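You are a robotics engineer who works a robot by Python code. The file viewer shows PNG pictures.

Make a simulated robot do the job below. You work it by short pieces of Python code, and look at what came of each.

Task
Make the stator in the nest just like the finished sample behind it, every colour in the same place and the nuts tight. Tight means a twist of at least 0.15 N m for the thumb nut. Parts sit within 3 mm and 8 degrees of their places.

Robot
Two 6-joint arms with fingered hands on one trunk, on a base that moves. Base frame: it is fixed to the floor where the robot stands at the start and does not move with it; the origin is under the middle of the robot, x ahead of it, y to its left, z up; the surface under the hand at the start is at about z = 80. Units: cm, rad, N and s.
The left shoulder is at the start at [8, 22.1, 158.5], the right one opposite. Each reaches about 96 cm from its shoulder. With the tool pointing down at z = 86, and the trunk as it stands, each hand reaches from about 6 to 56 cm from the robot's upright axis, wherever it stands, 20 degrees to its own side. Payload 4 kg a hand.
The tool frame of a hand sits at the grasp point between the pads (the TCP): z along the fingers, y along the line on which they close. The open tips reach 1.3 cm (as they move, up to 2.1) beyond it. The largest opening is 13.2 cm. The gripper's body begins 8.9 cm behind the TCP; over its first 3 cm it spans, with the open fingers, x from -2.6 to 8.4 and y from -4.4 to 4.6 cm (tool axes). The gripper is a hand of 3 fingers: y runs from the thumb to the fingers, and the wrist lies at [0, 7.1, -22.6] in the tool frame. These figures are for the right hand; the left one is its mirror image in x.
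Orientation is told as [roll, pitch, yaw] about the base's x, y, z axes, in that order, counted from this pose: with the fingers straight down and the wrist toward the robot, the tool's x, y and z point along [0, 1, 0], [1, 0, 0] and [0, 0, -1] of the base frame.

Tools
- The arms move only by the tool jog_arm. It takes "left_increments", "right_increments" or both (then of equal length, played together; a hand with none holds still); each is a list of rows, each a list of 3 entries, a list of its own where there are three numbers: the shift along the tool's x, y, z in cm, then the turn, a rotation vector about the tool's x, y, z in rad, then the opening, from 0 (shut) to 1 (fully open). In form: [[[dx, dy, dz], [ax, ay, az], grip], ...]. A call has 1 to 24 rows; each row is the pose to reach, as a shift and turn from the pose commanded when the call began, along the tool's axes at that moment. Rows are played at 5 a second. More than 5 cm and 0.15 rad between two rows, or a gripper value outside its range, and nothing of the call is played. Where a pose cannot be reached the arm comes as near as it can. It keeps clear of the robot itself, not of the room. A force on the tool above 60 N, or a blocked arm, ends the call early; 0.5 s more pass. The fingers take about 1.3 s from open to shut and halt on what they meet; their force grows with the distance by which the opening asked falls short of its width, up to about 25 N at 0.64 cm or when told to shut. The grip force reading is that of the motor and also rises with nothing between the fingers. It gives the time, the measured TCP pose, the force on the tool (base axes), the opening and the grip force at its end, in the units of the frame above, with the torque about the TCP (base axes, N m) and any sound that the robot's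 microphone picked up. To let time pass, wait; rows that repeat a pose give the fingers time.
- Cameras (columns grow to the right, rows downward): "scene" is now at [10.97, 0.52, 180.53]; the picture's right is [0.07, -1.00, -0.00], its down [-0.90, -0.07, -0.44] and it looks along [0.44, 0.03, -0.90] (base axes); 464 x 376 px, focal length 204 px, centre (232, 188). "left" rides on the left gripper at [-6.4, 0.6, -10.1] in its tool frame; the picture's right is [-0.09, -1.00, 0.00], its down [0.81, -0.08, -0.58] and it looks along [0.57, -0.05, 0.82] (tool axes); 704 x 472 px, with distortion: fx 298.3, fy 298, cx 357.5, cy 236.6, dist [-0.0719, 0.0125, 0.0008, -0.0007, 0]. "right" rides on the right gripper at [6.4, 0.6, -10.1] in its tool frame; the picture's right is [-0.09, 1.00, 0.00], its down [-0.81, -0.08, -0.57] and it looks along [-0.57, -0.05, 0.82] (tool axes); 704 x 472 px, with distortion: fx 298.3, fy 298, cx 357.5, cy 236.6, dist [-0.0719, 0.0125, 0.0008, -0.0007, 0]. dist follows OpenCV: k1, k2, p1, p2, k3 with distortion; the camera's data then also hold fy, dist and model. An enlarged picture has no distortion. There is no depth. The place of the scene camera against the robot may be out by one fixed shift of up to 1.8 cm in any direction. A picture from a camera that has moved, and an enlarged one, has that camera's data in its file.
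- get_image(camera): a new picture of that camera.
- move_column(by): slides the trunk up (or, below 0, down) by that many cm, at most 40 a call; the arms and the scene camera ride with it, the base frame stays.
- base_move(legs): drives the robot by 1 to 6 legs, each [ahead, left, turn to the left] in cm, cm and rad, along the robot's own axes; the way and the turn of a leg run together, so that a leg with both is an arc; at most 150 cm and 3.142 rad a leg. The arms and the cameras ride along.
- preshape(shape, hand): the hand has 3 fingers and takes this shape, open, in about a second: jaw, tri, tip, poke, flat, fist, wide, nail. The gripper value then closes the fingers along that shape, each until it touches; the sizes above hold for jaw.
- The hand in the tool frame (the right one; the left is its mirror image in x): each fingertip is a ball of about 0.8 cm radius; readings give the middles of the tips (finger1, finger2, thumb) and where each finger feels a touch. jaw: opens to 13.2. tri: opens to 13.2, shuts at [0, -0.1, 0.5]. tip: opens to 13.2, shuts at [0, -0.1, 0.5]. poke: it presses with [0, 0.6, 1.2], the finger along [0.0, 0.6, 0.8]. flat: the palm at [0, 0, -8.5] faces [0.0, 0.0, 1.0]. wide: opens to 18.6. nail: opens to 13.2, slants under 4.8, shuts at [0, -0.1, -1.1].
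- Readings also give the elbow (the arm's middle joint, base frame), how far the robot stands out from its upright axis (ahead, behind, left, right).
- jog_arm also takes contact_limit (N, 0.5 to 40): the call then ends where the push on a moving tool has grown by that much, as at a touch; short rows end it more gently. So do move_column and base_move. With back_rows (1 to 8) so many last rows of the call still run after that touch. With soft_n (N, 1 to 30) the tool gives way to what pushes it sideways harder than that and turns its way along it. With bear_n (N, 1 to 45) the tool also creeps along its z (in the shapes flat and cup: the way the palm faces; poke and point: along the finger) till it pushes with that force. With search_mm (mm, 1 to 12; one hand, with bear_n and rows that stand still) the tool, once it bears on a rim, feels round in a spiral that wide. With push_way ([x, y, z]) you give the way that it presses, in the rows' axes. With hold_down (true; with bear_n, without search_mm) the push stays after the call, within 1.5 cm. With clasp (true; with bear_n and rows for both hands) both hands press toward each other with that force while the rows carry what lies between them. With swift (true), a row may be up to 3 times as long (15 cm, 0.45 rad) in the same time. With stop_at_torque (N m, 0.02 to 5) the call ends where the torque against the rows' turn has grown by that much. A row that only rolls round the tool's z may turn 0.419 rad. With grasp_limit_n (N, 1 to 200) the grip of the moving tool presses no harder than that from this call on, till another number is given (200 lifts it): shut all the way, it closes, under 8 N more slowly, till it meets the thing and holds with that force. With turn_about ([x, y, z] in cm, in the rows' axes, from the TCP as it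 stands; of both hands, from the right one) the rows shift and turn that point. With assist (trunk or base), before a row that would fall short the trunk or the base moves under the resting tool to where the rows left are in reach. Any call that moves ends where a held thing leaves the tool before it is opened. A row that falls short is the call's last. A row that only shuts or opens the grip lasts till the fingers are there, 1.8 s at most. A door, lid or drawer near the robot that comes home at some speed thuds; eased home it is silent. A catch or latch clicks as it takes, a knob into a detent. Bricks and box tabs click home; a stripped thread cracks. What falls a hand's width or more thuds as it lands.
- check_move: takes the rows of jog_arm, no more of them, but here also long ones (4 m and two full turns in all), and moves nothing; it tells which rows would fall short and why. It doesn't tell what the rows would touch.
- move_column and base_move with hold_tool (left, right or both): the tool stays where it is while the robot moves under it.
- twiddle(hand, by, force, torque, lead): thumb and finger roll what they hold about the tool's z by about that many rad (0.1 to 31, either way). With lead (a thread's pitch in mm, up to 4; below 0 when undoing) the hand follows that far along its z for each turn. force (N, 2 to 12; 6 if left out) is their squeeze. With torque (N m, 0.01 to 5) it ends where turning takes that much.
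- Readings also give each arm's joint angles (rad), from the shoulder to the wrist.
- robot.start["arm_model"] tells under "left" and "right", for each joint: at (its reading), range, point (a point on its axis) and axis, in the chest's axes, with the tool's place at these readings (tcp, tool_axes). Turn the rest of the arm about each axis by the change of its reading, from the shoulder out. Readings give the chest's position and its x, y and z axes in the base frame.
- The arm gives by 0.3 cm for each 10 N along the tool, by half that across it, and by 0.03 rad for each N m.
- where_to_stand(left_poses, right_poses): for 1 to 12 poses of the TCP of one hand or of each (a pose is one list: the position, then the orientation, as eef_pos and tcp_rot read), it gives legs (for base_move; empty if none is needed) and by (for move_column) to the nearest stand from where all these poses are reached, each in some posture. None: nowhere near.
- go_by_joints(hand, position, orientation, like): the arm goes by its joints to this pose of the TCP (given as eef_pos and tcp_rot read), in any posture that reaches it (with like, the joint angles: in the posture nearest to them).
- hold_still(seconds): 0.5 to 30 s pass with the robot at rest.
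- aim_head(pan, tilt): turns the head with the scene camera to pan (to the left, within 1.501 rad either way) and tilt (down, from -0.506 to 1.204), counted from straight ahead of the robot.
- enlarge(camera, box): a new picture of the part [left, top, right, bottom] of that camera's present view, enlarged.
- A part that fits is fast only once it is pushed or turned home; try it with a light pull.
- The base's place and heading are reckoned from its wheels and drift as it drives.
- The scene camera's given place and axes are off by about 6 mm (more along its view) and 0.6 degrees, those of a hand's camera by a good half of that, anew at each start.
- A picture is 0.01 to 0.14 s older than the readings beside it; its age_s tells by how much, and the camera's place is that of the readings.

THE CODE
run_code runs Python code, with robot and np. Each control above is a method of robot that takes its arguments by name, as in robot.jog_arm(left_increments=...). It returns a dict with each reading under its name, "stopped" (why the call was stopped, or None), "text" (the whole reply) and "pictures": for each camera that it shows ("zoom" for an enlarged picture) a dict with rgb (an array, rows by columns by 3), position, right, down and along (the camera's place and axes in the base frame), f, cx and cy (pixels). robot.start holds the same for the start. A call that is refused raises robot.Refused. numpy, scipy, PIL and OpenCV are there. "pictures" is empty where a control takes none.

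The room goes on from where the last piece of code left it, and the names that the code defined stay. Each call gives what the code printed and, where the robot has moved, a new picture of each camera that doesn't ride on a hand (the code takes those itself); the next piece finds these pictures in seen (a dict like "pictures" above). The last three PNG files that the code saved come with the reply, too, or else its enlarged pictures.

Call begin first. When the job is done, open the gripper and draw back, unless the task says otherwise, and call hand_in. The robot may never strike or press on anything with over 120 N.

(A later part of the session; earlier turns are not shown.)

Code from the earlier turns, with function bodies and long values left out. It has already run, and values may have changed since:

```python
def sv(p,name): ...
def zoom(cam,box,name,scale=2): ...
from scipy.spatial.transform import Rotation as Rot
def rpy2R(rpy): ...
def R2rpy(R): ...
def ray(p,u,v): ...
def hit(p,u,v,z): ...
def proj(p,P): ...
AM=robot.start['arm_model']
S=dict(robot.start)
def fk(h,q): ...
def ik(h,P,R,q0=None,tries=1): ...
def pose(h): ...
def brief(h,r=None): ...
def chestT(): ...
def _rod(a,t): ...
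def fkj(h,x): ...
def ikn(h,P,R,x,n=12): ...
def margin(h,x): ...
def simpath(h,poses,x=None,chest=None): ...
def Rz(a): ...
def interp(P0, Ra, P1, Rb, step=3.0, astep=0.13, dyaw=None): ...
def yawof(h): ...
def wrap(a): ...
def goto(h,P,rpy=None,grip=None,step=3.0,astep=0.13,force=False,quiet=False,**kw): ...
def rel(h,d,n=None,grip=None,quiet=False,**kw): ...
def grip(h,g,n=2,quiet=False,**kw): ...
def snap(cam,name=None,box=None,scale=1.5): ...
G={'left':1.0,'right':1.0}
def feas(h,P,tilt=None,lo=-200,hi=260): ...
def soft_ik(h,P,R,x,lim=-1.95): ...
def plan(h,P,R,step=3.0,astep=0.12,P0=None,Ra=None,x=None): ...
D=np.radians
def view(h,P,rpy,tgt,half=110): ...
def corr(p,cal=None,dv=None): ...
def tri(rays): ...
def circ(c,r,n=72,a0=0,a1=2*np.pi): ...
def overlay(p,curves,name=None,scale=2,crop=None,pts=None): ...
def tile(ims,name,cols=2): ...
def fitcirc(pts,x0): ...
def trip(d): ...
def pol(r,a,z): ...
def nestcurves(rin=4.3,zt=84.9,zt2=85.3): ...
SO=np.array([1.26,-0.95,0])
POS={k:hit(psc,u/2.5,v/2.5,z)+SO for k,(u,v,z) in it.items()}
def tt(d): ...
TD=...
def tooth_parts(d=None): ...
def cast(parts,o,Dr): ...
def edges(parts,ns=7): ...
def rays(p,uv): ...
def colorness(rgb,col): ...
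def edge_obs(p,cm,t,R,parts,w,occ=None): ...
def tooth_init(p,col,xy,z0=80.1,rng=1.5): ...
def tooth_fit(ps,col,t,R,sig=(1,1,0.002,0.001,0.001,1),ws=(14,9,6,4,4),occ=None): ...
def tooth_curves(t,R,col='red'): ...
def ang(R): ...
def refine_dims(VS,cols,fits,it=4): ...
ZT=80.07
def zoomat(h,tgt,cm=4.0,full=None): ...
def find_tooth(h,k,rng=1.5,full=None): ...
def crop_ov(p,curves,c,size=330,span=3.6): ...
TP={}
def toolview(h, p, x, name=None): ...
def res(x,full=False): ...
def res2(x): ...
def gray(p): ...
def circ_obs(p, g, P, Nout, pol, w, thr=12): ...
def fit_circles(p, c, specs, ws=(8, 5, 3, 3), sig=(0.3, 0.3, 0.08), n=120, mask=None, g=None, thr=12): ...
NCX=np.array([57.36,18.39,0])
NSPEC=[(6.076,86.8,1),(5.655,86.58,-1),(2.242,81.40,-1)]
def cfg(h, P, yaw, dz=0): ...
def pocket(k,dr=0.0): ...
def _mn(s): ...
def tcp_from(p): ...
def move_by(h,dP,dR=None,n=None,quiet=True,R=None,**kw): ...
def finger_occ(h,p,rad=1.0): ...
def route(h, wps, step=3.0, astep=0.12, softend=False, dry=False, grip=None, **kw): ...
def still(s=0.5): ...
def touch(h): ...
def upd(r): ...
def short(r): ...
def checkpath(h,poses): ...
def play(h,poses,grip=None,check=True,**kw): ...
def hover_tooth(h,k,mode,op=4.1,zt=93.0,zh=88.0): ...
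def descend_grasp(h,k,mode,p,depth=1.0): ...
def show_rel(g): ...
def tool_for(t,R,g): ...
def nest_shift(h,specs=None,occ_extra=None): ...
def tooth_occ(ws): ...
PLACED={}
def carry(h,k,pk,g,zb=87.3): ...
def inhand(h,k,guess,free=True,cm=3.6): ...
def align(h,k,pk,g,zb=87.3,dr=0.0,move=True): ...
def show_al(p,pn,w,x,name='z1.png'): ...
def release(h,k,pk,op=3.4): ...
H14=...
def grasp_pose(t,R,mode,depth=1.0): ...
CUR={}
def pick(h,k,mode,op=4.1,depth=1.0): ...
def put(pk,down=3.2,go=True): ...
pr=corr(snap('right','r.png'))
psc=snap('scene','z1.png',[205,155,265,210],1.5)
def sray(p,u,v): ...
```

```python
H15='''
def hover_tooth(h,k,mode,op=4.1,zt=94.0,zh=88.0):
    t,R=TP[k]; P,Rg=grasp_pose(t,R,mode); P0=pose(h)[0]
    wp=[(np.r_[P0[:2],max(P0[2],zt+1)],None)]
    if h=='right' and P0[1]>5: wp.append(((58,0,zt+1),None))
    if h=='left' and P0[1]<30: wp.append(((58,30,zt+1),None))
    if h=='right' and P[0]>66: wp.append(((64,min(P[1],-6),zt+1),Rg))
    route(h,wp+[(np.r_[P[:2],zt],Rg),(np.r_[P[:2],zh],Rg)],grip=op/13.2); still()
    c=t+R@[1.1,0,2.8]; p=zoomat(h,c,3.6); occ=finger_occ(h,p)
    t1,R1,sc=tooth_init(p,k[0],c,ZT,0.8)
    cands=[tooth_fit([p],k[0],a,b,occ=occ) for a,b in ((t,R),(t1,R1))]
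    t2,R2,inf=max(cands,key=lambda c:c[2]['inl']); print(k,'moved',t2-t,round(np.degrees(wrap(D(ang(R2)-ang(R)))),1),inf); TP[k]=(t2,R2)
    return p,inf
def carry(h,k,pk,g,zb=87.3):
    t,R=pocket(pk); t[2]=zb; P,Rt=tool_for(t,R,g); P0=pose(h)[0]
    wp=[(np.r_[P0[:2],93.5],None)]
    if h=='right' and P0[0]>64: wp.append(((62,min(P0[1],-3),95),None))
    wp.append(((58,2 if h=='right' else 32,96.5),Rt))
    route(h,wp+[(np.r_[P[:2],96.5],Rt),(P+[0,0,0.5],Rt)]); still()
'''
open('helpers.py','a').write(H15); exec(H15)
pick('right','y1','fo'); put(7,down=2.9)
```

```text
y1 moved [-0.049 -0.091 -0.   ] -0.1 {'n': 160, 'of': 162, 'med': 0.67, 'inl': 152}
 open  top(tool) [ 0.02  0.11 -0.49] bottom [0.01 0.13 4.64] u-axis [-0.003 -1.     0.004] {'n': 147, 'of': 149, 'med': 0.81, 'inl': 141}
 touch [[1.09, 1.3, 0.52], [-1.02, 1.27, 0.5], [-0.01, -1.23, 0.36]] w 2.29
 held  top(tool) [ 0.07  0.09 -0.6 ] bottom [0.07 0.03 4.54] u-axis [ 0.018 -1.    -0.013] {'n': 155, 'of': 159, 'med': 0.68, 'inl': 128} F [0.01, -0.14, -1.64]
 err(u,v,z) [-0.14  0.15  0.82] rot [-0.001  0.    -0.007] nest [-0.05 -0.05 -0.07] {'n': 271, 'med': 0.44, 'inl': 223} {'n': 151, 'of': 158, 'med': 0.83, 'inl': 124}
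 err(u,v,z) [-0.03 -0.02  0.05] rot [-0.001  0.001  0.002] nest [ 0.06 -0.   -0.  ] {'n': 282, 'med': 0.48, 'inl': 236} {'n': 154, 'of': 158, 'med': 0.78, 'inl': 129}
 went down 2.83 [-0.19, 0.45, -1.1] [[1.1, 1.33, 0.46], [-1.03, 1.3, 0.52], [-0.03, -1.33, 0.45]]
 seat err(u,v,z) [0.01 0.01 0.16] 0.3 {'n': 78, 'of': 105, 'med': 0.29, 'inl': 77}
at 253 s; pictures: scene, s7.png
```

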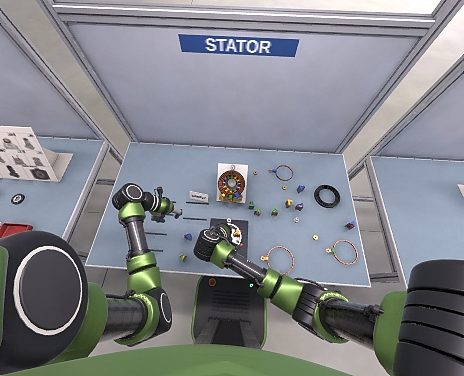

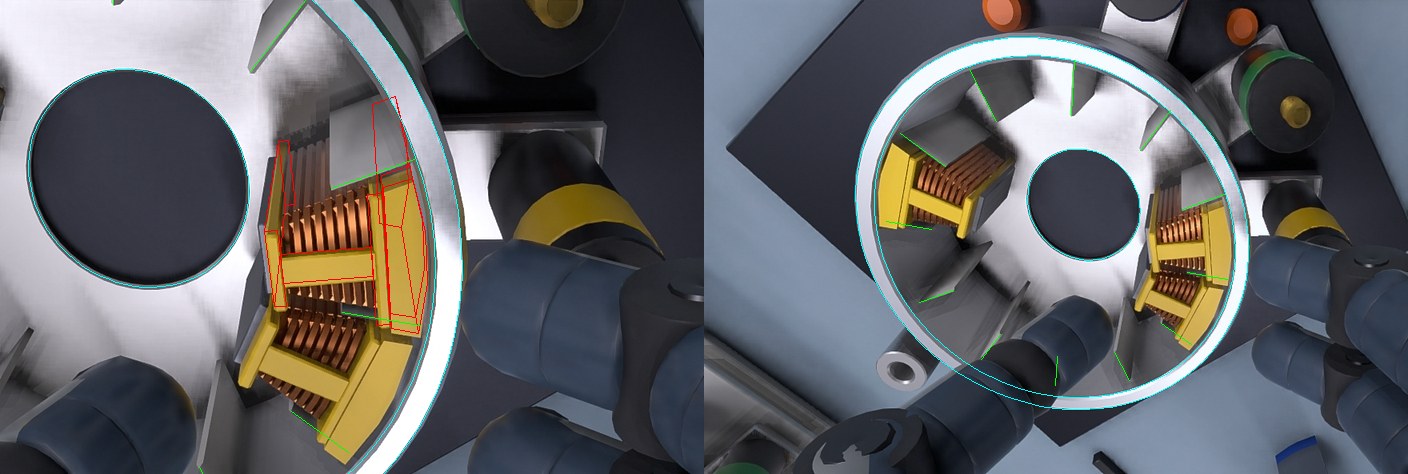

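```python
pick('right','b3','fo'); put(3)
pick('right','g3','fo'); put(5,down=2.8)
```

```text
Traceback (most recent call last):
  File "code46", line 1, in <module>
    pick('right','b3','fo'); put(3)
    ~~~~^^^^^^^^^^^^^^^^^^^
RuntimeError: check_move: right hand would fall short: row 19, 20, 21, 22, 23, 24 (row 19: joint 6 at its end (1 is at the shoulder); short by 0.9 cm and 2.618 rad; another posture of the arm reaches the last pose; with assist the robot looks for a place from which the rows are in reach)
right fingertips at the last pose, as now bent (base frame): [[70.0, -21.8, 87.5], [67.6, -21.5, 87.4], [69.4, -16.6, 87.6]]
at 253 s; pictures: scene
```

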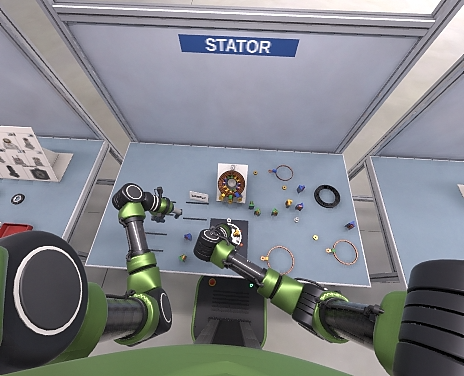

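```python
H16='''
def checkpath(h,poses):
    Pc,Rc=pose(h); rv=[]; last=np.zeros(3)
    for P,R in poses:
        v=Rot.from_matrix(Rc.T@R).as_rotvec(); n=np.linalg.norm(v)
        if n>1e-6: v=min([v,v*(1-2*np.pi/n)],key=lambda a:np.linalg.norm(a-last))
        rv.append(v); last=v
    idx=np.unique(np.round(np.linspace(0,len(poses)-1,min(24,len(poses)))).astype(int))
    rows=[[(Rc.T@(poses[i][0]-Pc)).tolist(),rv[i].tolist(),float(G[h])] for i in idx]
    t=robot.check_move(**{h+'_increments':rows})['text']; return 'every row is in reach' in t,t[:420]
def play(h,poses,grip=None,check=True,**kw):
    if check and len(poses)>3:
        ok,t=checkpath(h,poses)
        if not ok: raise RuntimeError('check_move: '+t)
    if grip is not None: G[h]=grip
    Pc,Rc=pose(h); r=None
    for i in range(0,len(poses),20):
        ch=poses[i:i+20]
        rows=[[(Rc.T@(P-Pc)).tolist(),Rot.from_matrix(Rc.T@R).as_rotvec().tolist(),float(G[h])] for P,R in ch]
        r=upd(robot.jog_arm(**{h+'_increments':rows},**kw))
        if short(r): print('SHORT',short(r)); r['stopped']=r['stopped'] or 'short'
        if r['stopped']: break
        Pc,Rc=ch[-1]
    return r
'''
open('helpers.py','a').write(H16); exec(H16)
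pick('right','b3','fo'); put(3)
pick('right','g3','fo'); put(5,down=2.8)
```

```text
b3 moved [ 0.076  0.022 -0.   ] -0.2 {'n': 152, 'of': 155, 'med': 0.81, 'inl': 147}
 open  top(tool) [-0.07  0.15 -0.45] bottom [-0.05  0.16  4.69] u-axis [-0.003 -1.     0.002] {'n': 156, 'of': 159, 'med': 0.71, 'inl': 144}
 touch [[1.04, 1.3, 0.53], [-1.02, 1.3, 0.48], [-0.09, -1.34, 0.4]] w 2.29
 held  top(tool) [-0.07  0.04 -0.46] bottom [-0.01  0.01  4.68] u-axis [ 0.017 -1.    -0.006] {'n': 115, 'of': 140, 'med': 0.86, 'inl': 107} F [-0.16, -0.11, -1.41]
 tooth has shifted in the hand {'n': 78, 'of': 139, 'med': 1.74, 'inl': 44}
top(tool) [-0.05  0.06 -0.44] bottom [ 0.02 -0.09  4.7 ] u-axis [ 0.017 -0.999 -0.029]
 err(u,v,z) [ 0.18 -0.05  0.37] rot [-0.004 -0.023  0.006] nest [ 0.2  -0.1  -0.15] {'n': 256, 'med': 0.47, 'inl': 188} {'n': 73, 'of': 135, 'med': 0.98, 'inl': 55}
 err(u,v,z) [-0.01  0.05 -0.02] rot [-0.002  0.002 -0.003] nest [ 0.15 -0.07 -0.08] {'n': 263, 'med': 0.41, 'inl': 210} {'n': 88, 'of': 136, 'med': 1.06, 'inl': 59}
 went down 3.17 [-0.39, 0.01, -1.32] [[1.15, 1.29, 0.52], [-1.04, 1.31, 0.6], [-0.01, -1.26, 0.48]]
 seat err(u,v,z) [ 0.02  0.15 -0.12] -1.4 {'n': 95, 'of': 97, 'med': 0.48, 'inl': 87}
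g3 moved [-0.118  0.075 -0.   ] -0.1 {'n': 140, 'of': 146, 'med': 0.49, 'inl': 131}
 open  top(tool) [ 0.07  0.08 -0.35] bottom [0.07 0.1  4.79] u-axis [-0.003 -1.     0.004] {'n': 145, 'of': 149, 'med': 0.4, 'inl': 137}
 touch [[1.05, 1.42, 0.48], [-1.09, 1.32, 0.5], [-0.01, -1.28, 0.44]] w 2.23
 held  top(tool) [ 0.07  0.11 -0.36] bottom [0.06 0.02 4.78] u-axis [-0.003 -1.    -0.019] {'n': 123, 'of': 135, 'med': 0.63, 'inl': 98} F [-0.08, 0.13, -1.32]
Traceback (most recent call last):
  File "code47", line 28, in <module>
    pick('right','g3','fo'); put(5,down=2.8)
                             ~~~^^^^^^^^^^^^
RuntimeError: route not feasible -0.64 [-0.9  -0.32  1.82 -0.31 -0.88  3.64]
at 303 s; pictures: scene, s3.png
```

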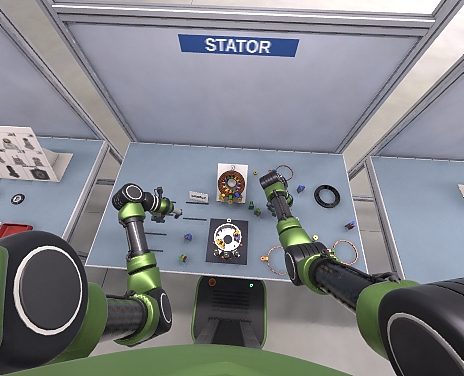

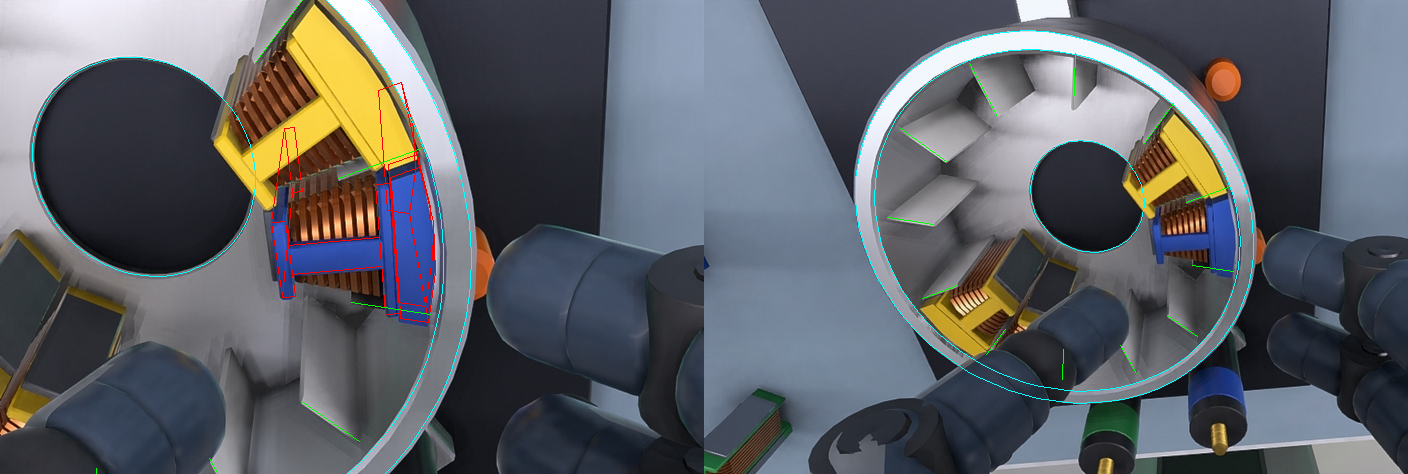

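```python
H17='''
def azim(h,P):
    c,C=chestT(); s=c+C@np.array(AM[h]['point'][1]); return np.arctan2(P[1]-s[1],P[0]-s[0])
def like(h,Pw,P,R): return Rz(wrap(azim(h,Pw)-azim(h,P)))@R
def carry_to(h,P,Rt,ztop=96.5,above=0.5):
    P0,R0_=pose(h); wp=[(np.r_[P0[:2],max(P0[2],ztop-3)],None)]
    if h=='right' and P0[0]>64: W=np.array((62,min(P0[1],-3),ztop-1.5)); wp.append((W,like(h,W,P0,R0_)))
    W=np.array((58,2 if h=='right' else 32,ztop)); wp.append((W,like(h,W,P,Rt)))
    route(h,wp+[(np.r_[P[:2],ztop],Rt),(P+[0,0,above],Rt)]); still()
def carry(h,k,pk,g,zb=87.3):
    t,R=pocket(pk); t[2]=zb; P,Rt=tool_for(t,R,g); carry_to(h,P,Rt)
def leave_to(h,P,Rg,zt=94.0,zh=88.0,grip=None):
    P0,R0_=pose(h); wp=[(np.r_[P0[:2],max(P0[2],zt+1)],None)]
    if h=='right' and P0[1]>5: W=np.array((58,0,zt+1)); wp.append((W,like(h,W,P0,R0_)))
    if h=='left' and P0[1]<30: W=np.array((58,30,zt+1)); wp.append((W,like(h,W,P0,R0_)))
    if h=='right' and P[0]>66: W=np.array((64,min(P[1],-6),zt+1)); wp.append((W,like(h,W,P,Rg)))
    route(h,wp+[(np.r_[P[:2],zt],Rg),(np.r_[P[:2],zh],Rg)],grip=grip); still()
def hover_tooth(h,k,mode,op=4.1,zt=94.0,zh=88.0):
    t,R=TP[k]; P,Rg=grasp_pose(t,R,mode); leave_to(h,P,Rg,zt,zh,op/13.2)
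    c=t+R@[1.1,0,2.8]; p=zoomat(h,c,3.6); occ=finger_occ(h,p)
    t1,R1,sc=tooth_init(p,k[0],c,ZT,0.8)
    cands=[tooth_fit([p],k[0],a,b,occ=occ) for a,b in ((t,R),(t1,R1))]
    t2,R2,inf=max(cands,key=lambda c:c[2]['inl']); print(k,'moved',t2-t,round(np.degrees(wrap(D(ang(R2)-ang(R)))),1),inf); TP[k]=(t2,R2)
    return p,inf
def show_al(p,pn,w,x,name='z1.png'):
    cs=[(circ(NCX+x+[0,0,z],r),'cyan') for r,z,_ in NSPEC]
    al=[]
    for j in PLACED: t,R=pocket(j); c=tooth_curves(t+x+[0,0,.12],R,'red'); al+=[c[2],c[4]]
    tile([overlay(p,tooth_curves(*w)+cs,None,1),overlay(pn,cs+al,None,1)],name)
'''
open('helpers.py','a').write(H17); exec(H17)
put(5,down=2.8)
```

```text
tooth has shifted in the hand {'n': 111, 'of': 131, 'med': 3.36, 'inl': 22}
top(tool) [ 0.09  0.03 -0.43] bottom [0.16 0.01 4.71] u-axis [-0.004 -1.    -0.003]
 err(u,v,z) [ 0.17 -0.21  0.69] rot [-0.014  0.014  0.006] nest [ 0.11 -0.14 -0.1 ] {'n': 236, 'med': 0.46, 'inl': 175} {'n': 129, 'of': 131, 'med': 0.49, 'inl': 121}
 err(u,v,z) [-0.07 -0.01  0.01] rot [ 0.005  0.005 -0.001] nest [0.13 0.1  0.02] {'n': 257, 'med': 0.5, 'inl': 198} {'n': 128, 'of': 131, 'med': 0.55, 'inl': 119}
 went down 3.09 [0.05, -0.11, -1.08] [[1.14, 1.25, 0.45], [-1.14, 1.32, 0.5], [-0.04, -1.39, 0.4]]
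 seat err(u,v,z) [0.   0.02 0.13] -0.1 {'n': 97, 'of': 102, 'med': 0.47, 'inl': 95}
at 321 s; pictures: scene, s5.png
```

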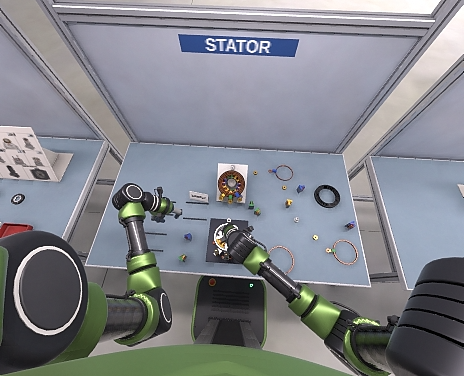

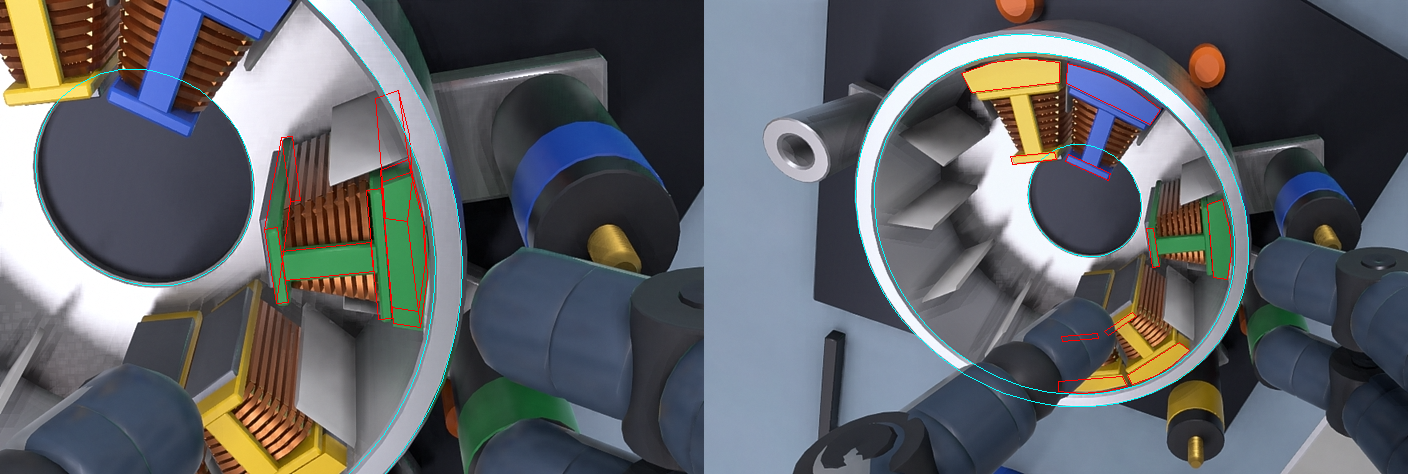

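```python
move_by('right',[0,0,8]); r=upd(robot.move_column(by=-4)); brief('right',r); brief('left'); print(S['chest position'])
for k in ('b2','y2','b4'):
    t,R=TP[k]
    for mode in ('fo','to'):
        P,Rg=grasp_pose(t,R,mode); print(k,mode,[round(cfg('right',P+[0,0,z],R2rpy(Rg)[2])[0],2) for z in (0,3.3)])
pick('right','b2','fo'); put(4)
```

```text
r t=324 pos [53.51 17.11 96.1 ] rpy [-0.011  0.001 -2.812] F [ 0.  -0.3  0.1] M [ 0.01  0.01 -0.01] w 3.30 gf 0.0 q [-0.91 -0.36  0.    2.06 -0.27 -1.05 -2.7 ]
l t=324 pos [65.91 42.04 93.14] rpy [-0.001 -0.002  1.574] F [-0.2  0.3  0.9] M [ 0.04 -0.01 -0.01] w 3.92 gf 0.0 q [ 0.44 -0.21  0.    1.85  0.69 -1.78  1.43]
[24.46, 21.56, 154.52]
b2 fo [np.float64(0.57), np.float64(0.8)]
b2 to [-9, -9]
y2 fo [np.float64(0.15), np.float64(-0.0)]
y2 to [np.float64(0.06), np.float64(0.04)]
b4 fo [np.float64(0.47), np.float64(0.34)]
b4 to [np.float64(0.78), np.float64(0.69)]
b2 moved [-0.106  0.108 -0.   ] -0.2 {'n': 160, 'of': 162, 'med': 0.82, 'inl': 154}
 open  top(tool) [ 0.12  0.09 -0.56] bottom [0.1  0.11 4.58] u-axis [-0.002 -1.     0.003] {'n': 147, 'of': 149, 'med': 0.69, 'inl': 141}
 trimmed [-0.116  0.001  0.   ]
 touch [[1.09, 1.32, 0.55], [-1.11, 1.41, 0.51], [0.02, -1.17, 0.45]] w 2.14
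 held  top(tool) [-0.01  0.17 -0.52] bottom [-0.01  0.07  4.62] u-axis [-0.003 -1.    -0.018] {'n': 125, 'of': 155, 'med': 0.83, 'inl': 120} F [0.09, 0.33, -1.4]
 tooth has shifted in the hand {'n': 107, 'of': 150, 'med': 2.55, 'inl': 39}
top(tool) [ 0.01  0.08 -0.54] bottom [0.06 0.14 4.6 ] u-axis [ 0.002 -1.     0.01 ]
 err(u,v,z) [ 0.12 -0.1   0.66] rot [-0.011  0.024 -0.008] nest [-0.   -0.05 -0.09] {'n': 248, 'med': 0.51, 'inl': 206} {'n': 129, 'of': 151, 'med': 1.02, 'inl': 101}
 tooth has shifted in the hand {'n': 105, 'of': 151, 'med': 2.89, 'inl': 39}
top(tool) [ 0.07  0.14 -0.57] bottom [-0.02  0.06  4.56] u-axis [ 0.005 -1.    -0.015]
 err(u,v,z) [ 0.02  0.07 -0.01] rot [ 0.027 -0.017 -0.001] nest [ 0.15 -0.03 -0.15] {'n': 241, 'med': 0.55, 'inl': 195} {'n': 138, 'of': 153, 'med': 0.76, 'inl': 109}
 went down 3.27 [-0.56, -0.3, -1.34] [[1.08, 1.34, 0.54], [-1.12, 1.4, 0.58], [-0.05, -1.34, 0.36]]
 seat err(u,v,z) [0.08 0.01 0.18] -0.7 {'n': 83, 'of': 97, 'med': 0.38, 'inl': 80}
at 363 s; pictures: scene, s4.png
```

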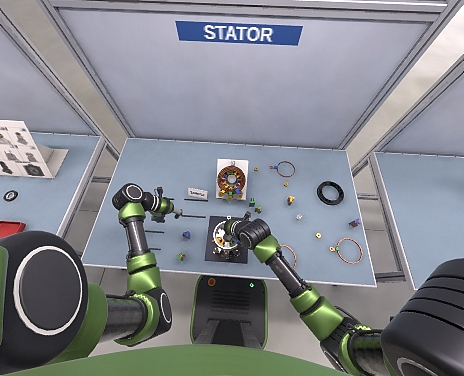

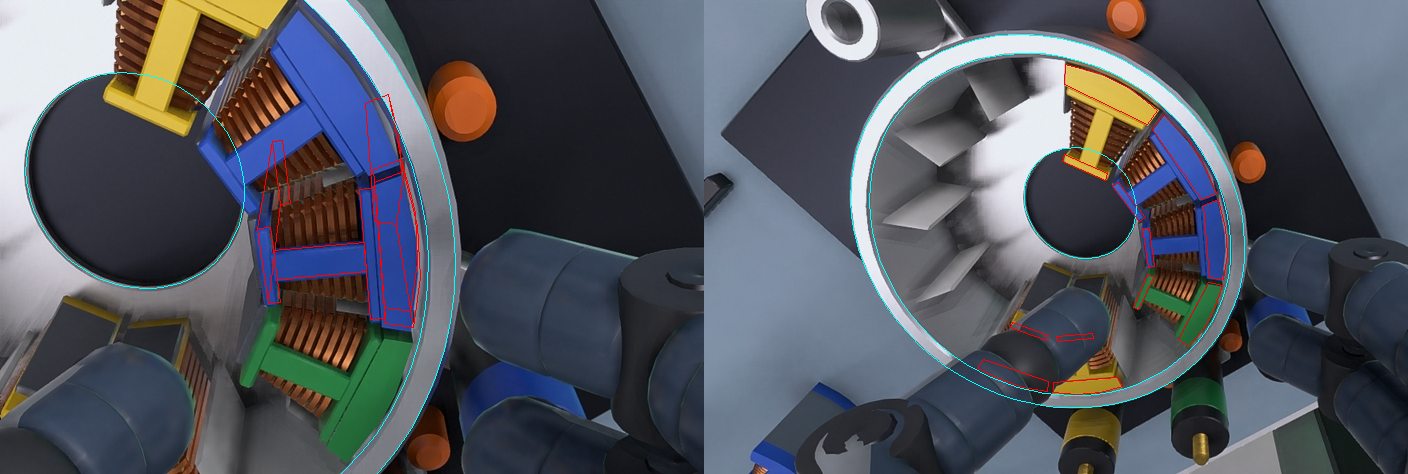

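```python
r=upd(robot.move_column(by=1.0)); print(S['chest position'])
t,R=TP['y2']; P,Rg=grasp_pose(t,R,'fo'); print([round(cfg('right',P+[0,0,z],R2rpy(Rg)[2])[0],2) for z in (-0.3,0,3.3)])
pick('right','y2','fo'); put(1)
```

```text
[24.52, 21.43, 155.33]
[np.float64(0.22), np.float64(0.2), np.float64(0.03)]
y2 moved [0.024 0.153 0.   ] 0.1 {'n': 148, 'of': 170, 'med': 0.58, 'inl': 145}
 open  top(tool) [ 0.02  0.08 -0.48] bottom [-0.01  0.11  4.66] u-axis [ 0.001 -1.     0.004] {'n': 146, 'of': 149, 'med': 0.6, 'inl': 142}
 touch [[1.13, 1.46, 0.53], [-0.96, 1.42, 0.44], [-0.06, -1.2, 0.42]] w 2.29
 held  top(tool) [ 0.05  0.15 -0.55] bottom [0.03 0.08 4.59] u-axis [ 0.004 -1.    -0.014] {'n': 145, 'of': 147, 'med': 0.7, 'inl': 127} F [0.42, -0.12, -1.57]
 tooth has shifted in the hand {'n': 139, 'of': 149, 'med': 3.21, 'inl': 37}
top(tool) [ 0.12  0.09 -0.57] bottom [-0.04  0.05  4.57] u-axis [ 0.02  -1.    -0.006]
 err(u,v,z) [0.05 0.1  0.51] rot [ 0.033  0.006 -0.018] nest [ 0.13 -0.05 -0.03] {'n': 284, 'med': 0.58, 'inl': 159} {'n': 146, 'of': 149, 'med': 0.77, 'inl': 129}
 err(u,v,z) [ 0.01  0.   -0.  ] rot [-0.    -0.002 -0.001] nest [ 0.15  0.1  -0.02] {'n': 289, 'med': 0.57, 'inl': 161} {'n': 146, 'of': 149, 'med': 0.78, 'inl': 134}
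 went down 3.29 [-0.03, 0.21, -1.35] [[1.04, 1.27, 0.51], [-1.02, 1.27, 0.5], [-0.01, -1.39, 0.35]]
 seat err(u,v,z) [ 0.12 -0.05  0.28] -0.2 {'n': 78, 'of': 104, 'med': 0.28, 'inl': 78}
at 394 s; pictures: scene, s1.png
```

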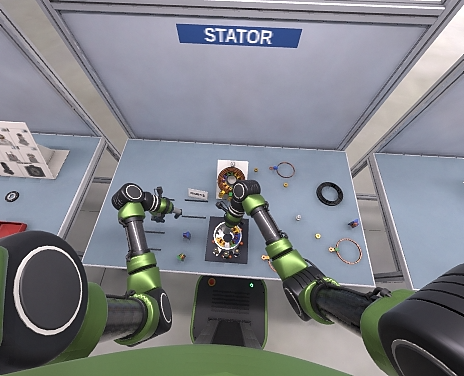

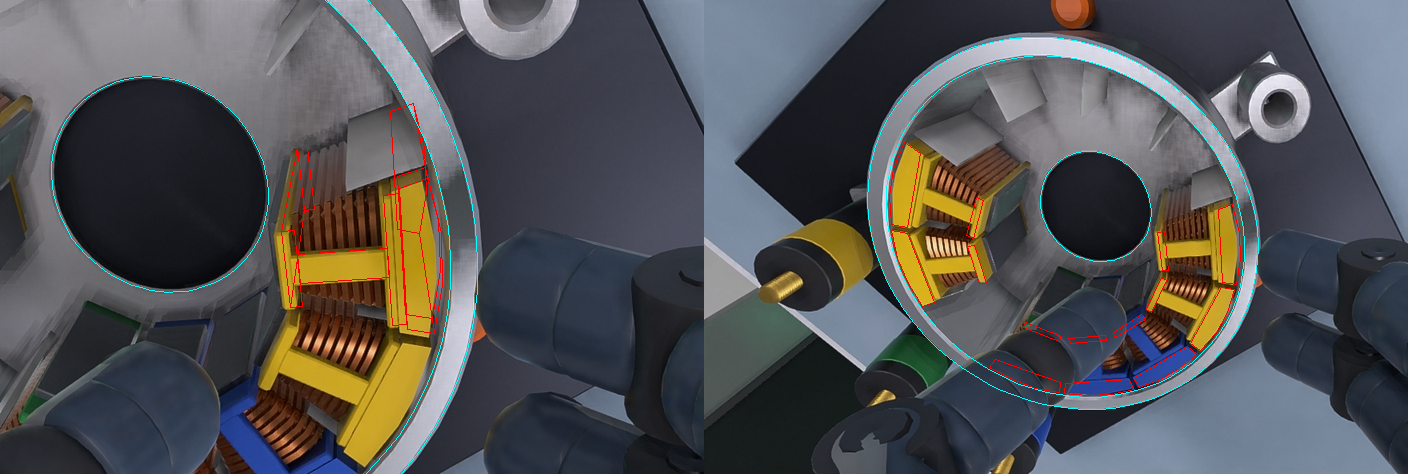

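```python
r=upd(robot.move_column(by=3.0)); print(S['chest position'],S['trunk travel left (down, up)'])
H18='''
def grasp_pose(t,R,mode,depth=1.0):
    a=np.arctan2(R[1,0],R[0,0]); yaw=a+np.pi if mode=='fo' else a
    uc=(1.28 if mode=='fo' else 0.98)
    return t+R@[uc,0,TD['H']-depth+0.5],rpy2R([0,0,yaw])
'''
open('helpers.py','a').write(H18); exec(H18)
pick('right','b4','to')
overlay(CUR['p'],tooth_curves(*CUR['w']),'z1.png',1.3); print(S['right_fingertips'])
```

```text
[24.54, 21.58, 158.4] [-83.7, 0.3]
b4 moved [ 0.052 -0.126  0.   ] -0.6 {'n': 135, 'of': 137, 'med': 1.11, 'inl': 122}
 open  top(tool) [ 0.04  0.28 -0.69] bottom [-0.02  0.27  4.45] u-axis [0.001 1.    0.002] {'n': 132, 'of': 136, 'med': 0.51, 'inl': 130}
 touch [[0.56, 1.61, 0.46], [-0.66, 1.6, 0.61], [-0.11, -1.13, 0.32]] w 2.15
 held  top(tool) [ 0.02  0.28 -0.74] bottom [0.1  0.24 4.39] u-axis [-0.025  1.     0.008] {'n': 125, 'of': 129, 'med': 0.86, 'inl': 112} F [0.13, -0.1, -1.54]
[[1.23, 1.8, 0.41], [-1.2, 2.08, 0.6], [-0.01, -1.76, 0.44]]
at 409 s; pictures: scene, z1.png
```

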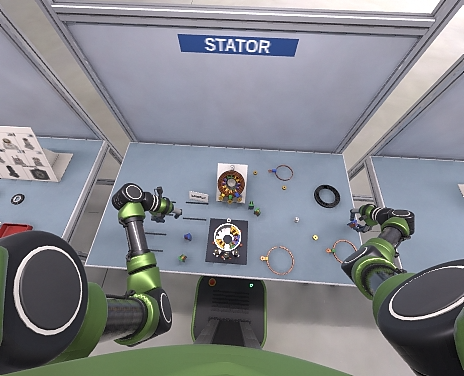

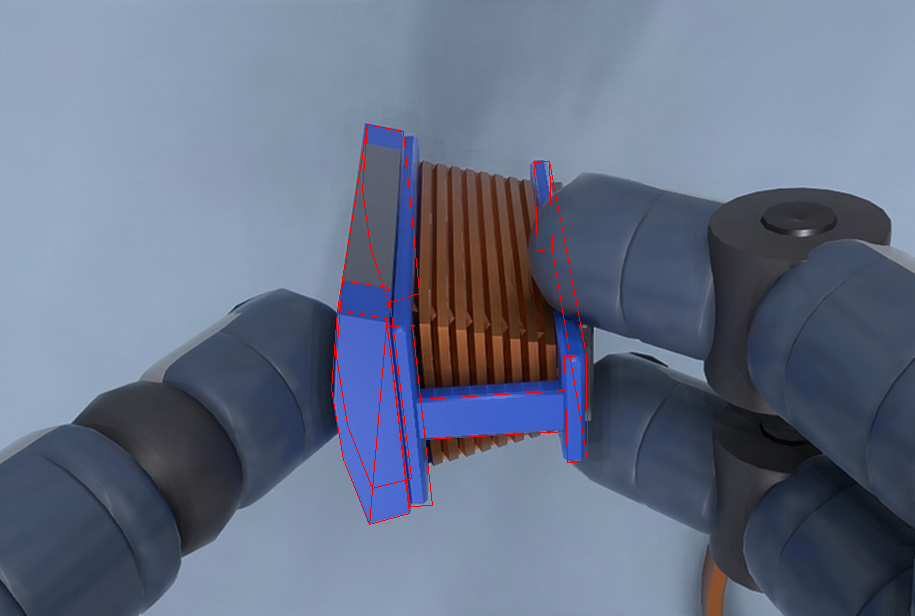

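```python
put(9,down=3.0)
```

```text
err(u,v,z) [-0.12  0.14  0.63] rot [-0.006 -0.001 -0.002] nest [ 0.05  0.06 -0.08] {'n': 230, 'med': 0.46, 'inl': 145} {'n': 104, 'of': 129, 'med': 1.36, 'inl': 69}
 err(u,v,z) [ 0.09 -0.    0.01] rot [ 0.003 -0.001 -0.001] nest [ 0.14 -0.01 -0.07] {'n': 232, 'med': 0.43, 'inl': 145} {'n': 101, 'of': 129, 'med': 1.44, 'inl': 67}
 went down 3.11 [0.37, -0.1, -1.06] [[0.61, 1.6, 0.47], [-0.72, 1.58, 0.47], [-0.06, -1.06, 0.4]]
 seat err(u,v,z) [-0.04  0.09  0.22] 0.5 {'n': 75, 'of': 80, 'med': 0.3, 'inl': 73}
at 427 s; pictures: scene, s9.png
```

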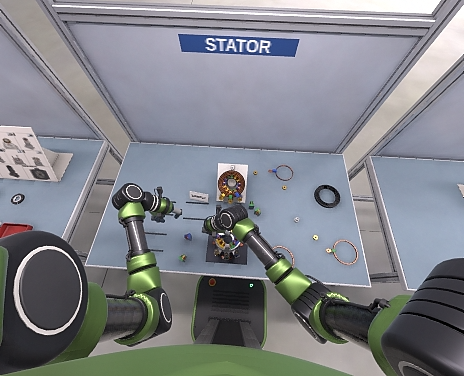

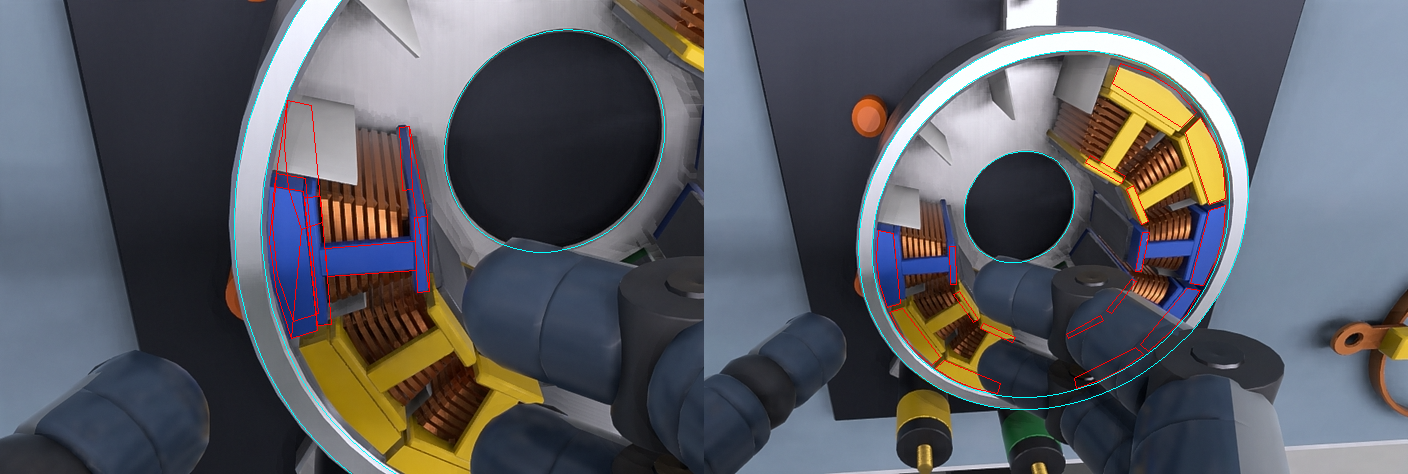

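```python
h='right'; k='g2'
def side_pose(t,R): return t+R@[0.975,0,TD['H']-1.3+0.5], rpy2R([0,0,D(ang(R)-73.8)])
P,Rg=side_pose(*TP[k]); leave_to(h,P,Rg,94,88.5,4.0/13.2)
t,R=TP[k]; p=zoomat(h,t+R@[1.1,0,2.8],5.0); occ=finger_occ(h,p)
for kk in ('g2','g4'):
    t2,R2,inf=tooth_fit([p],'g',*TP[kk],occ=occ,ws=(8,6,4,4)); print(kk,t2-TP[kk][0],ang(R2),inf)
    if kk=='g2': TP[kk]=(t2,R2)
overlay(p,tooth_curves(*TP['g2'])+tooth_curves(*TP['g4'],'cyan'),'z1.png',1.3); brief(h)
```

```text
g2 [-0.154 -0.032  0.   ] -149.9903136877982 {'n': 130, 'of': 154, 'med': 0.6, 'inl': 117}
g4 [-0.143 -0.04   0.   ] -8.273640342522103 {'n': 127, 'of': 188, 'med': 0.48, 'inl': 121}
r t=440 pos [69.08  2.32 88.5 ] rpy [-0.001 -0.005  2.378] F [-0.4  0.3  0.5] M [0.   0.   0.01] w 3.99 gf 0.1 q [-0.43  0.    0.    1.39 -0.66 -1.07 -1.91]
at 440 s; pictures: scene, z1.png
```

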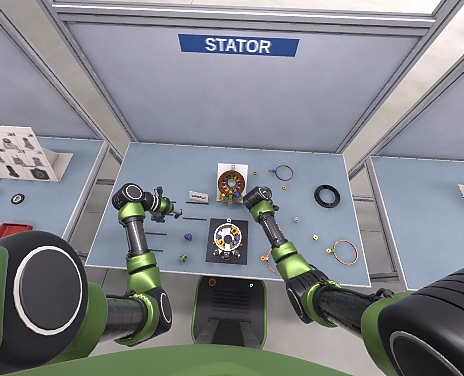

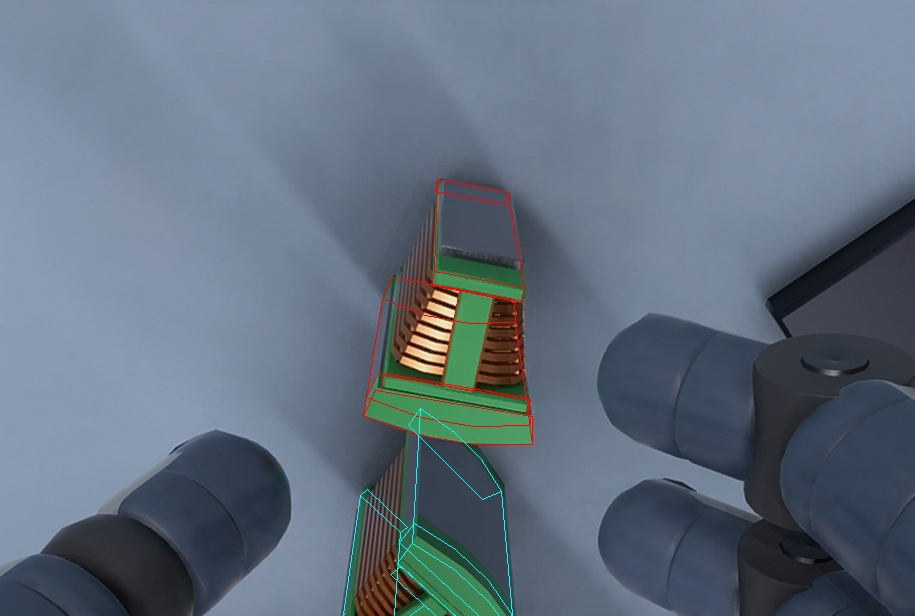

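```python
P,Rg=side_pose(*TP[k]); Pm,Rm=tcp_from(p); d=P-Pm
move_by(h,[d[0],d[1],-1.0],Rg@Rm.T); r=move_by(h,[0,0,d[2]+1.0],n=5,contact_limit=3.0); still()
Pm,Rm=tcp_from(corr(snap(h))); g0=(Rm.T@(TP[k][0]-Pm),Rm.T@TP[k][1])
p1,w1,g1,inf=inhand(h,k,g0,False); print(show_rel(g1),inf)
Pm,Rm=tcp_from(p1); d=side_pose(*w1)[0]-Pm; d[2]=0; print(d)
if np.linalg.norm(d)>0.08: move_by(h,d*0.8); still(); g1=(g1[0]-Rm.T@d*0.8,g1[1])
grip(h,0.0,n=2,grasp_limit_n=6); still()
move_by(h,[0,0,0.8]); still(1.0); print(S[h+'_mean force'],touch(h))
p2,w2,g2,inf=inhand(h,k,g1); print(show_rel(g2),inf,g2[1][:,2])
overlay(p2,tooth_curves(*w2),'z1.png',1.3);
```

```text
top(tool) [ 0.11  0.01 -0.71] bottom [0.17 0.05 4.43] u-axis [ 0.962  0.274 -0.014] {'n': 139, 'of': 168, 'med': 0.47, 'inl': 131}
[0.098 0.04  0.   ]
r t=446 pos [68.61  2.27 84.28] rpy [0.002 0.004 2.376] F [ 0.3  0.2 -0.3] M [0.01 0.   0.01] w 1.96 gf 6.0 q [-0.44  0.04  0.    1.22 -0.72 -0.97 -1.8 ]
   tips [[1.21, 1.7, 0.47], [-1.23, 1.88, 0.45], [0.01, -1.71, 0.48]] {'right_touch': [[1.14, 1.16, 0.53], [-1.23, 1.29, 0.53], [-0.26, -0.96, 0.35]]}
[0.01, -0.07, -1.54] [[1.1, 1.11, 0.49], [-1.21, 1.31, 0.43], [-0.33, -1.06, 0.35]]
top(tool) [ 0.28  0.21 -1.04] bottom [0.2  0.16 4.09] u-axis [0.985 0.174 0.016] {'n': 113, 'of': 141, 'med': 0.69, 'inl': 100} [ 0.015  0.009 -1.   ]
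at 448 s; pictures: scene, z1.png
```

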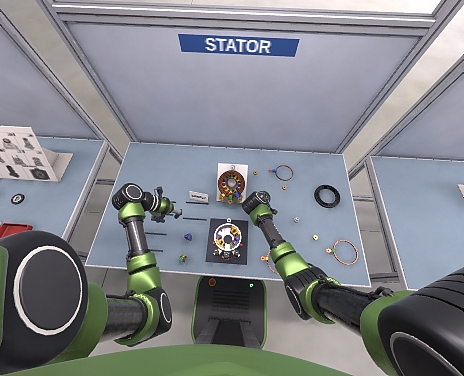

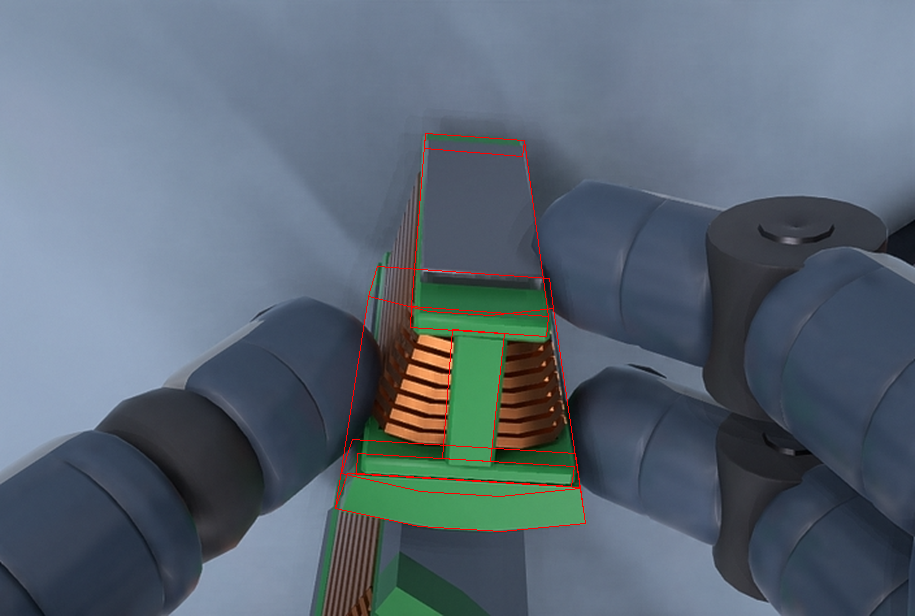

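```python
move_by(h,[-7,-8,0],n=12); still()
r=move_by(h,[0,0,-1.3],n=10,contact_limit=2.5); still(); print(S[h+'_mean force'])
p2,w2,g2,inf=inhand(h,k,g2); print(w2[0],inf)
grip(h,4.0/13.2,n=3,quiet=True); move_by(h,[0,0,4.0]); still()
c=w2[0]+w2[1]@[1.1,0,2.8]; p=zoomat(h,c,4.0); t=w2[0].copy(); t[2]=ZT
t2,R2,inf=tooth_fit([p],'g',t,Rz(D(ang(w2[1]))),occ=finger_occ(h,p)); print(t2,ang(R2),inf); TP['g2']=(t2,R2)
pick('right','g2','to'); put(0,down=3.0)
```

```text
r t=454 pos [61.63 -5.9  84.2 ] rpy [0.002 0.004 2.376] F [-0.8  0.3  0.5] M [0.01 0.01 0.01] w 2.07 gf 5.8 q [-0.22 -0.18  0.    1.44 -0.66 -0.85 -2.  ] STOP: stopped in row 10 (right hand): the force on the tool changed by as much as was asked; the commanded pose now lies on the row's line, as far along as the tool got
[-0.3, -0.14, -0.74]
[62.765 -5.204 79.955] {'n': 119, 'of': 160, 'med': 0.55, 'inl': 117}
[62.728 -5.071 80.07 ] -143.01378165860902 {'n': 116, 'of': 177, 'med': 0.53, 'inl': 108}
g2 moved [-0.084 -0.196  0.   ] -0.5 {'n': 134, 'of': 136, 'med': 0.4, 'inl': 124}
 open  top(tool) [ 0.09  0.19 -0.59] bottom [0.03 0.18 4.55] u-axis [0.008 1.    0.002] {'n': 126, 'of': 131, 'med': 0.62, 'inl': 108}
 touch [[0.61, 1.76, 0.51], [-0.79, 1.62, 0.51], [-0.02, -1.05, 0.45]] w 2.2
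 held  top(tool) [ 0.01  0.29 -0.52] bottom [-0.03  0.31  4.62] u-axis [-0.013  1.    -0.003] {'n': 123, 'of': 131, 'med': 0.49, 'inl': 110} F [-0.05, -0.06, -1.32]
 err(u,v,z) [ 0.12 -0.15  0.61] rot [0.002 0.001 0.004] nest [ 0.09  0.04 -0.09] {'n': 187, 'med': 0.6, 'inl': 127} {'n': 123, 'of': 131, 'med': 1.18, 'inl': 83}
 err(u,v,z) [-0.05 -0.07 -0.01] rot [-0.007 -0.    -0.004] nest [ 0.17  0.1  -0.04] {'n': 172, 'med': 0.64, 'inl': 109} {'n': 124, 'of': 131, 'med': 1.12, 'inl': 87}
 went down 2.89 [0.46, -0.11, -1.79] [[0.56, 1.56, 0.42], [-0.72, 1.63, 0.51], [0.02, -1.09, 0.38]]
 seat err(u,v,z) [-0.02 -0.02  0.12] 0.0 {'n': 73, 'of': 74, 'med': 0.59, 'inl': 70}
at 499 s; pictures: scene, s0.png
```

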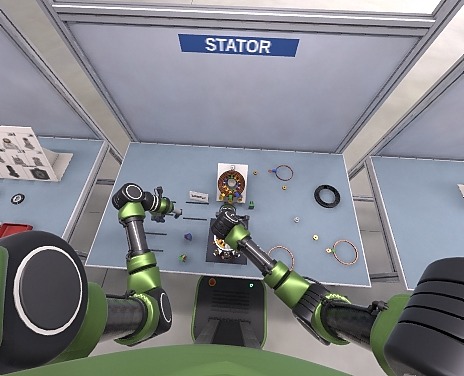

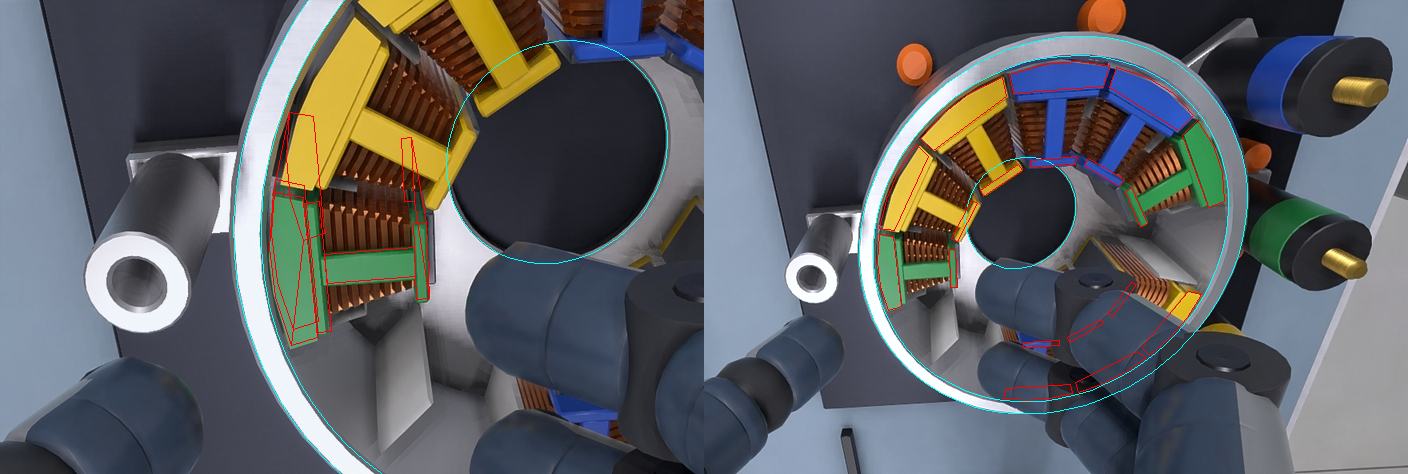

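```python
pick('right','g4','fo',op=3.9); put(6,down=2.8)
```

```text
g4 moved [-0.092 -0.036 -0.   ] -0.0 {'n': 152, 'of': 155, 'med': 0.79, 'inl': 142}
 open  top(tool) [ 0.06  0.04 -0.37] bottom [0.04 0.07 4.77] u-axis [-0.004 -1.     0.006] {'n': 141, 'of': 159, 'med': 0.69, 'inl': 127}
 touch [[1.05, 1.4, 0.44], [-1.03, 1.38, 0.51], [-0.06, -1.15, 0.39]] w 2.39
 held  top(tool) [ 0.02  0.14 -0.35] bottom [0.02 0.06 4.79] u-axis [ 0.004 -1.    -0.016] {'n': 134, 'of': 137, 'med': 0.64, 'inl': 116} F [0.03, 0.06, -1.65]
 tooth has shifted in the hand {'n': 127, 'of': 138, 'med': 3.05, 'inl': 39}
top(tool) [ 0.02  0.05 -0.32] bottom [0.07 0.15 4.82] u-axis [ 0.004 -1.     0.018]
 err(u,v,z) [0.01 0.13 0.75] rot [-0.006  0.032 -0.008] nest [ 0.1   0.06 -0.02] {'n': 241, 'med': 0.6, 'inl': 171} {'n': 119, 'of': 139, 'med': 0.92, 'inl': 113}
 err(u,v,z) [-0.03 -0.05 -0.03] rot [-0.006  0.008  0.004] nest [ 0.04 -0.14 -0.07] {'n': 219, 'med': 0.53, 'inl': 144} {'n': 119, 'of': 139, 'med': 0.71, 'inl': 112}
 went down 2.88 [-0.31, -0.19, -1.28] [[1.13, 1.37, 0.57], [-0.99, 1.3, 0.53], [-0.02, -1.3, 0.39]]
 seat err(u,v,z) [0.1  0.03 0.06] 0.2 {'n': 72, 'of': 86, 'med': 0.48, 'inl': 69}
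at 526 s; pictures: scene, s6.png
```

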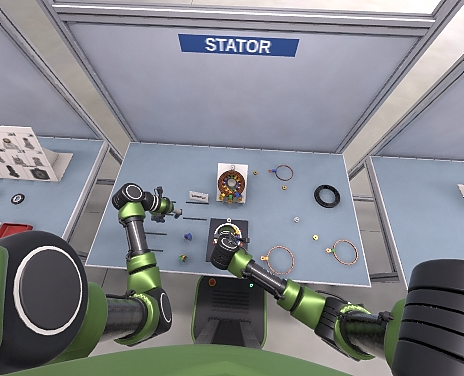

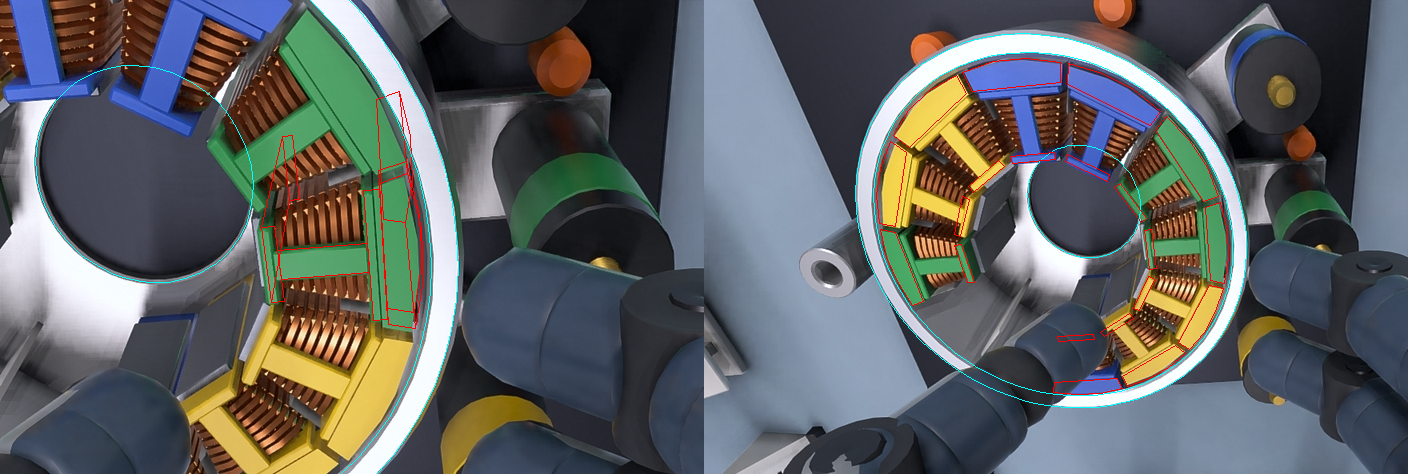

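```python
leave_to('right',np.array([62,-18,97.]),rpy2R([0,0,D(130)]),97,97)
route('left',[((64,38,96),D(-120)),((57,37,94),D(-135))],grip=0.5); still()
POS['g1']=np.array([51.2,39.8,85]); ims=[]
for k in ('g1','b1'):
    p,t,R,inf=find_tooth('left',k,2.0); TP[k]=(t,R); print(k,t,round(ang(R),1),inf); ims.append(crop_ov(p,tooth_curves(t,R),t+R@[1.1,0,2.5]))
tile(ims,'z1.png',2)
```

```text
g1 [50.506 40.225 80.07 ] -47.9 {'n': 97, 'of': 107, 'med': 0.85, 'inl': 80, 'sc': 1.0}
b1 [60.131 35.835 80.07 ] 82.0 {'n': 138, 'of': 140, 'med': 0.6, 'inl': 130, 'sc': 1.0}
at 539 s; pictures: scene, z1.png
```

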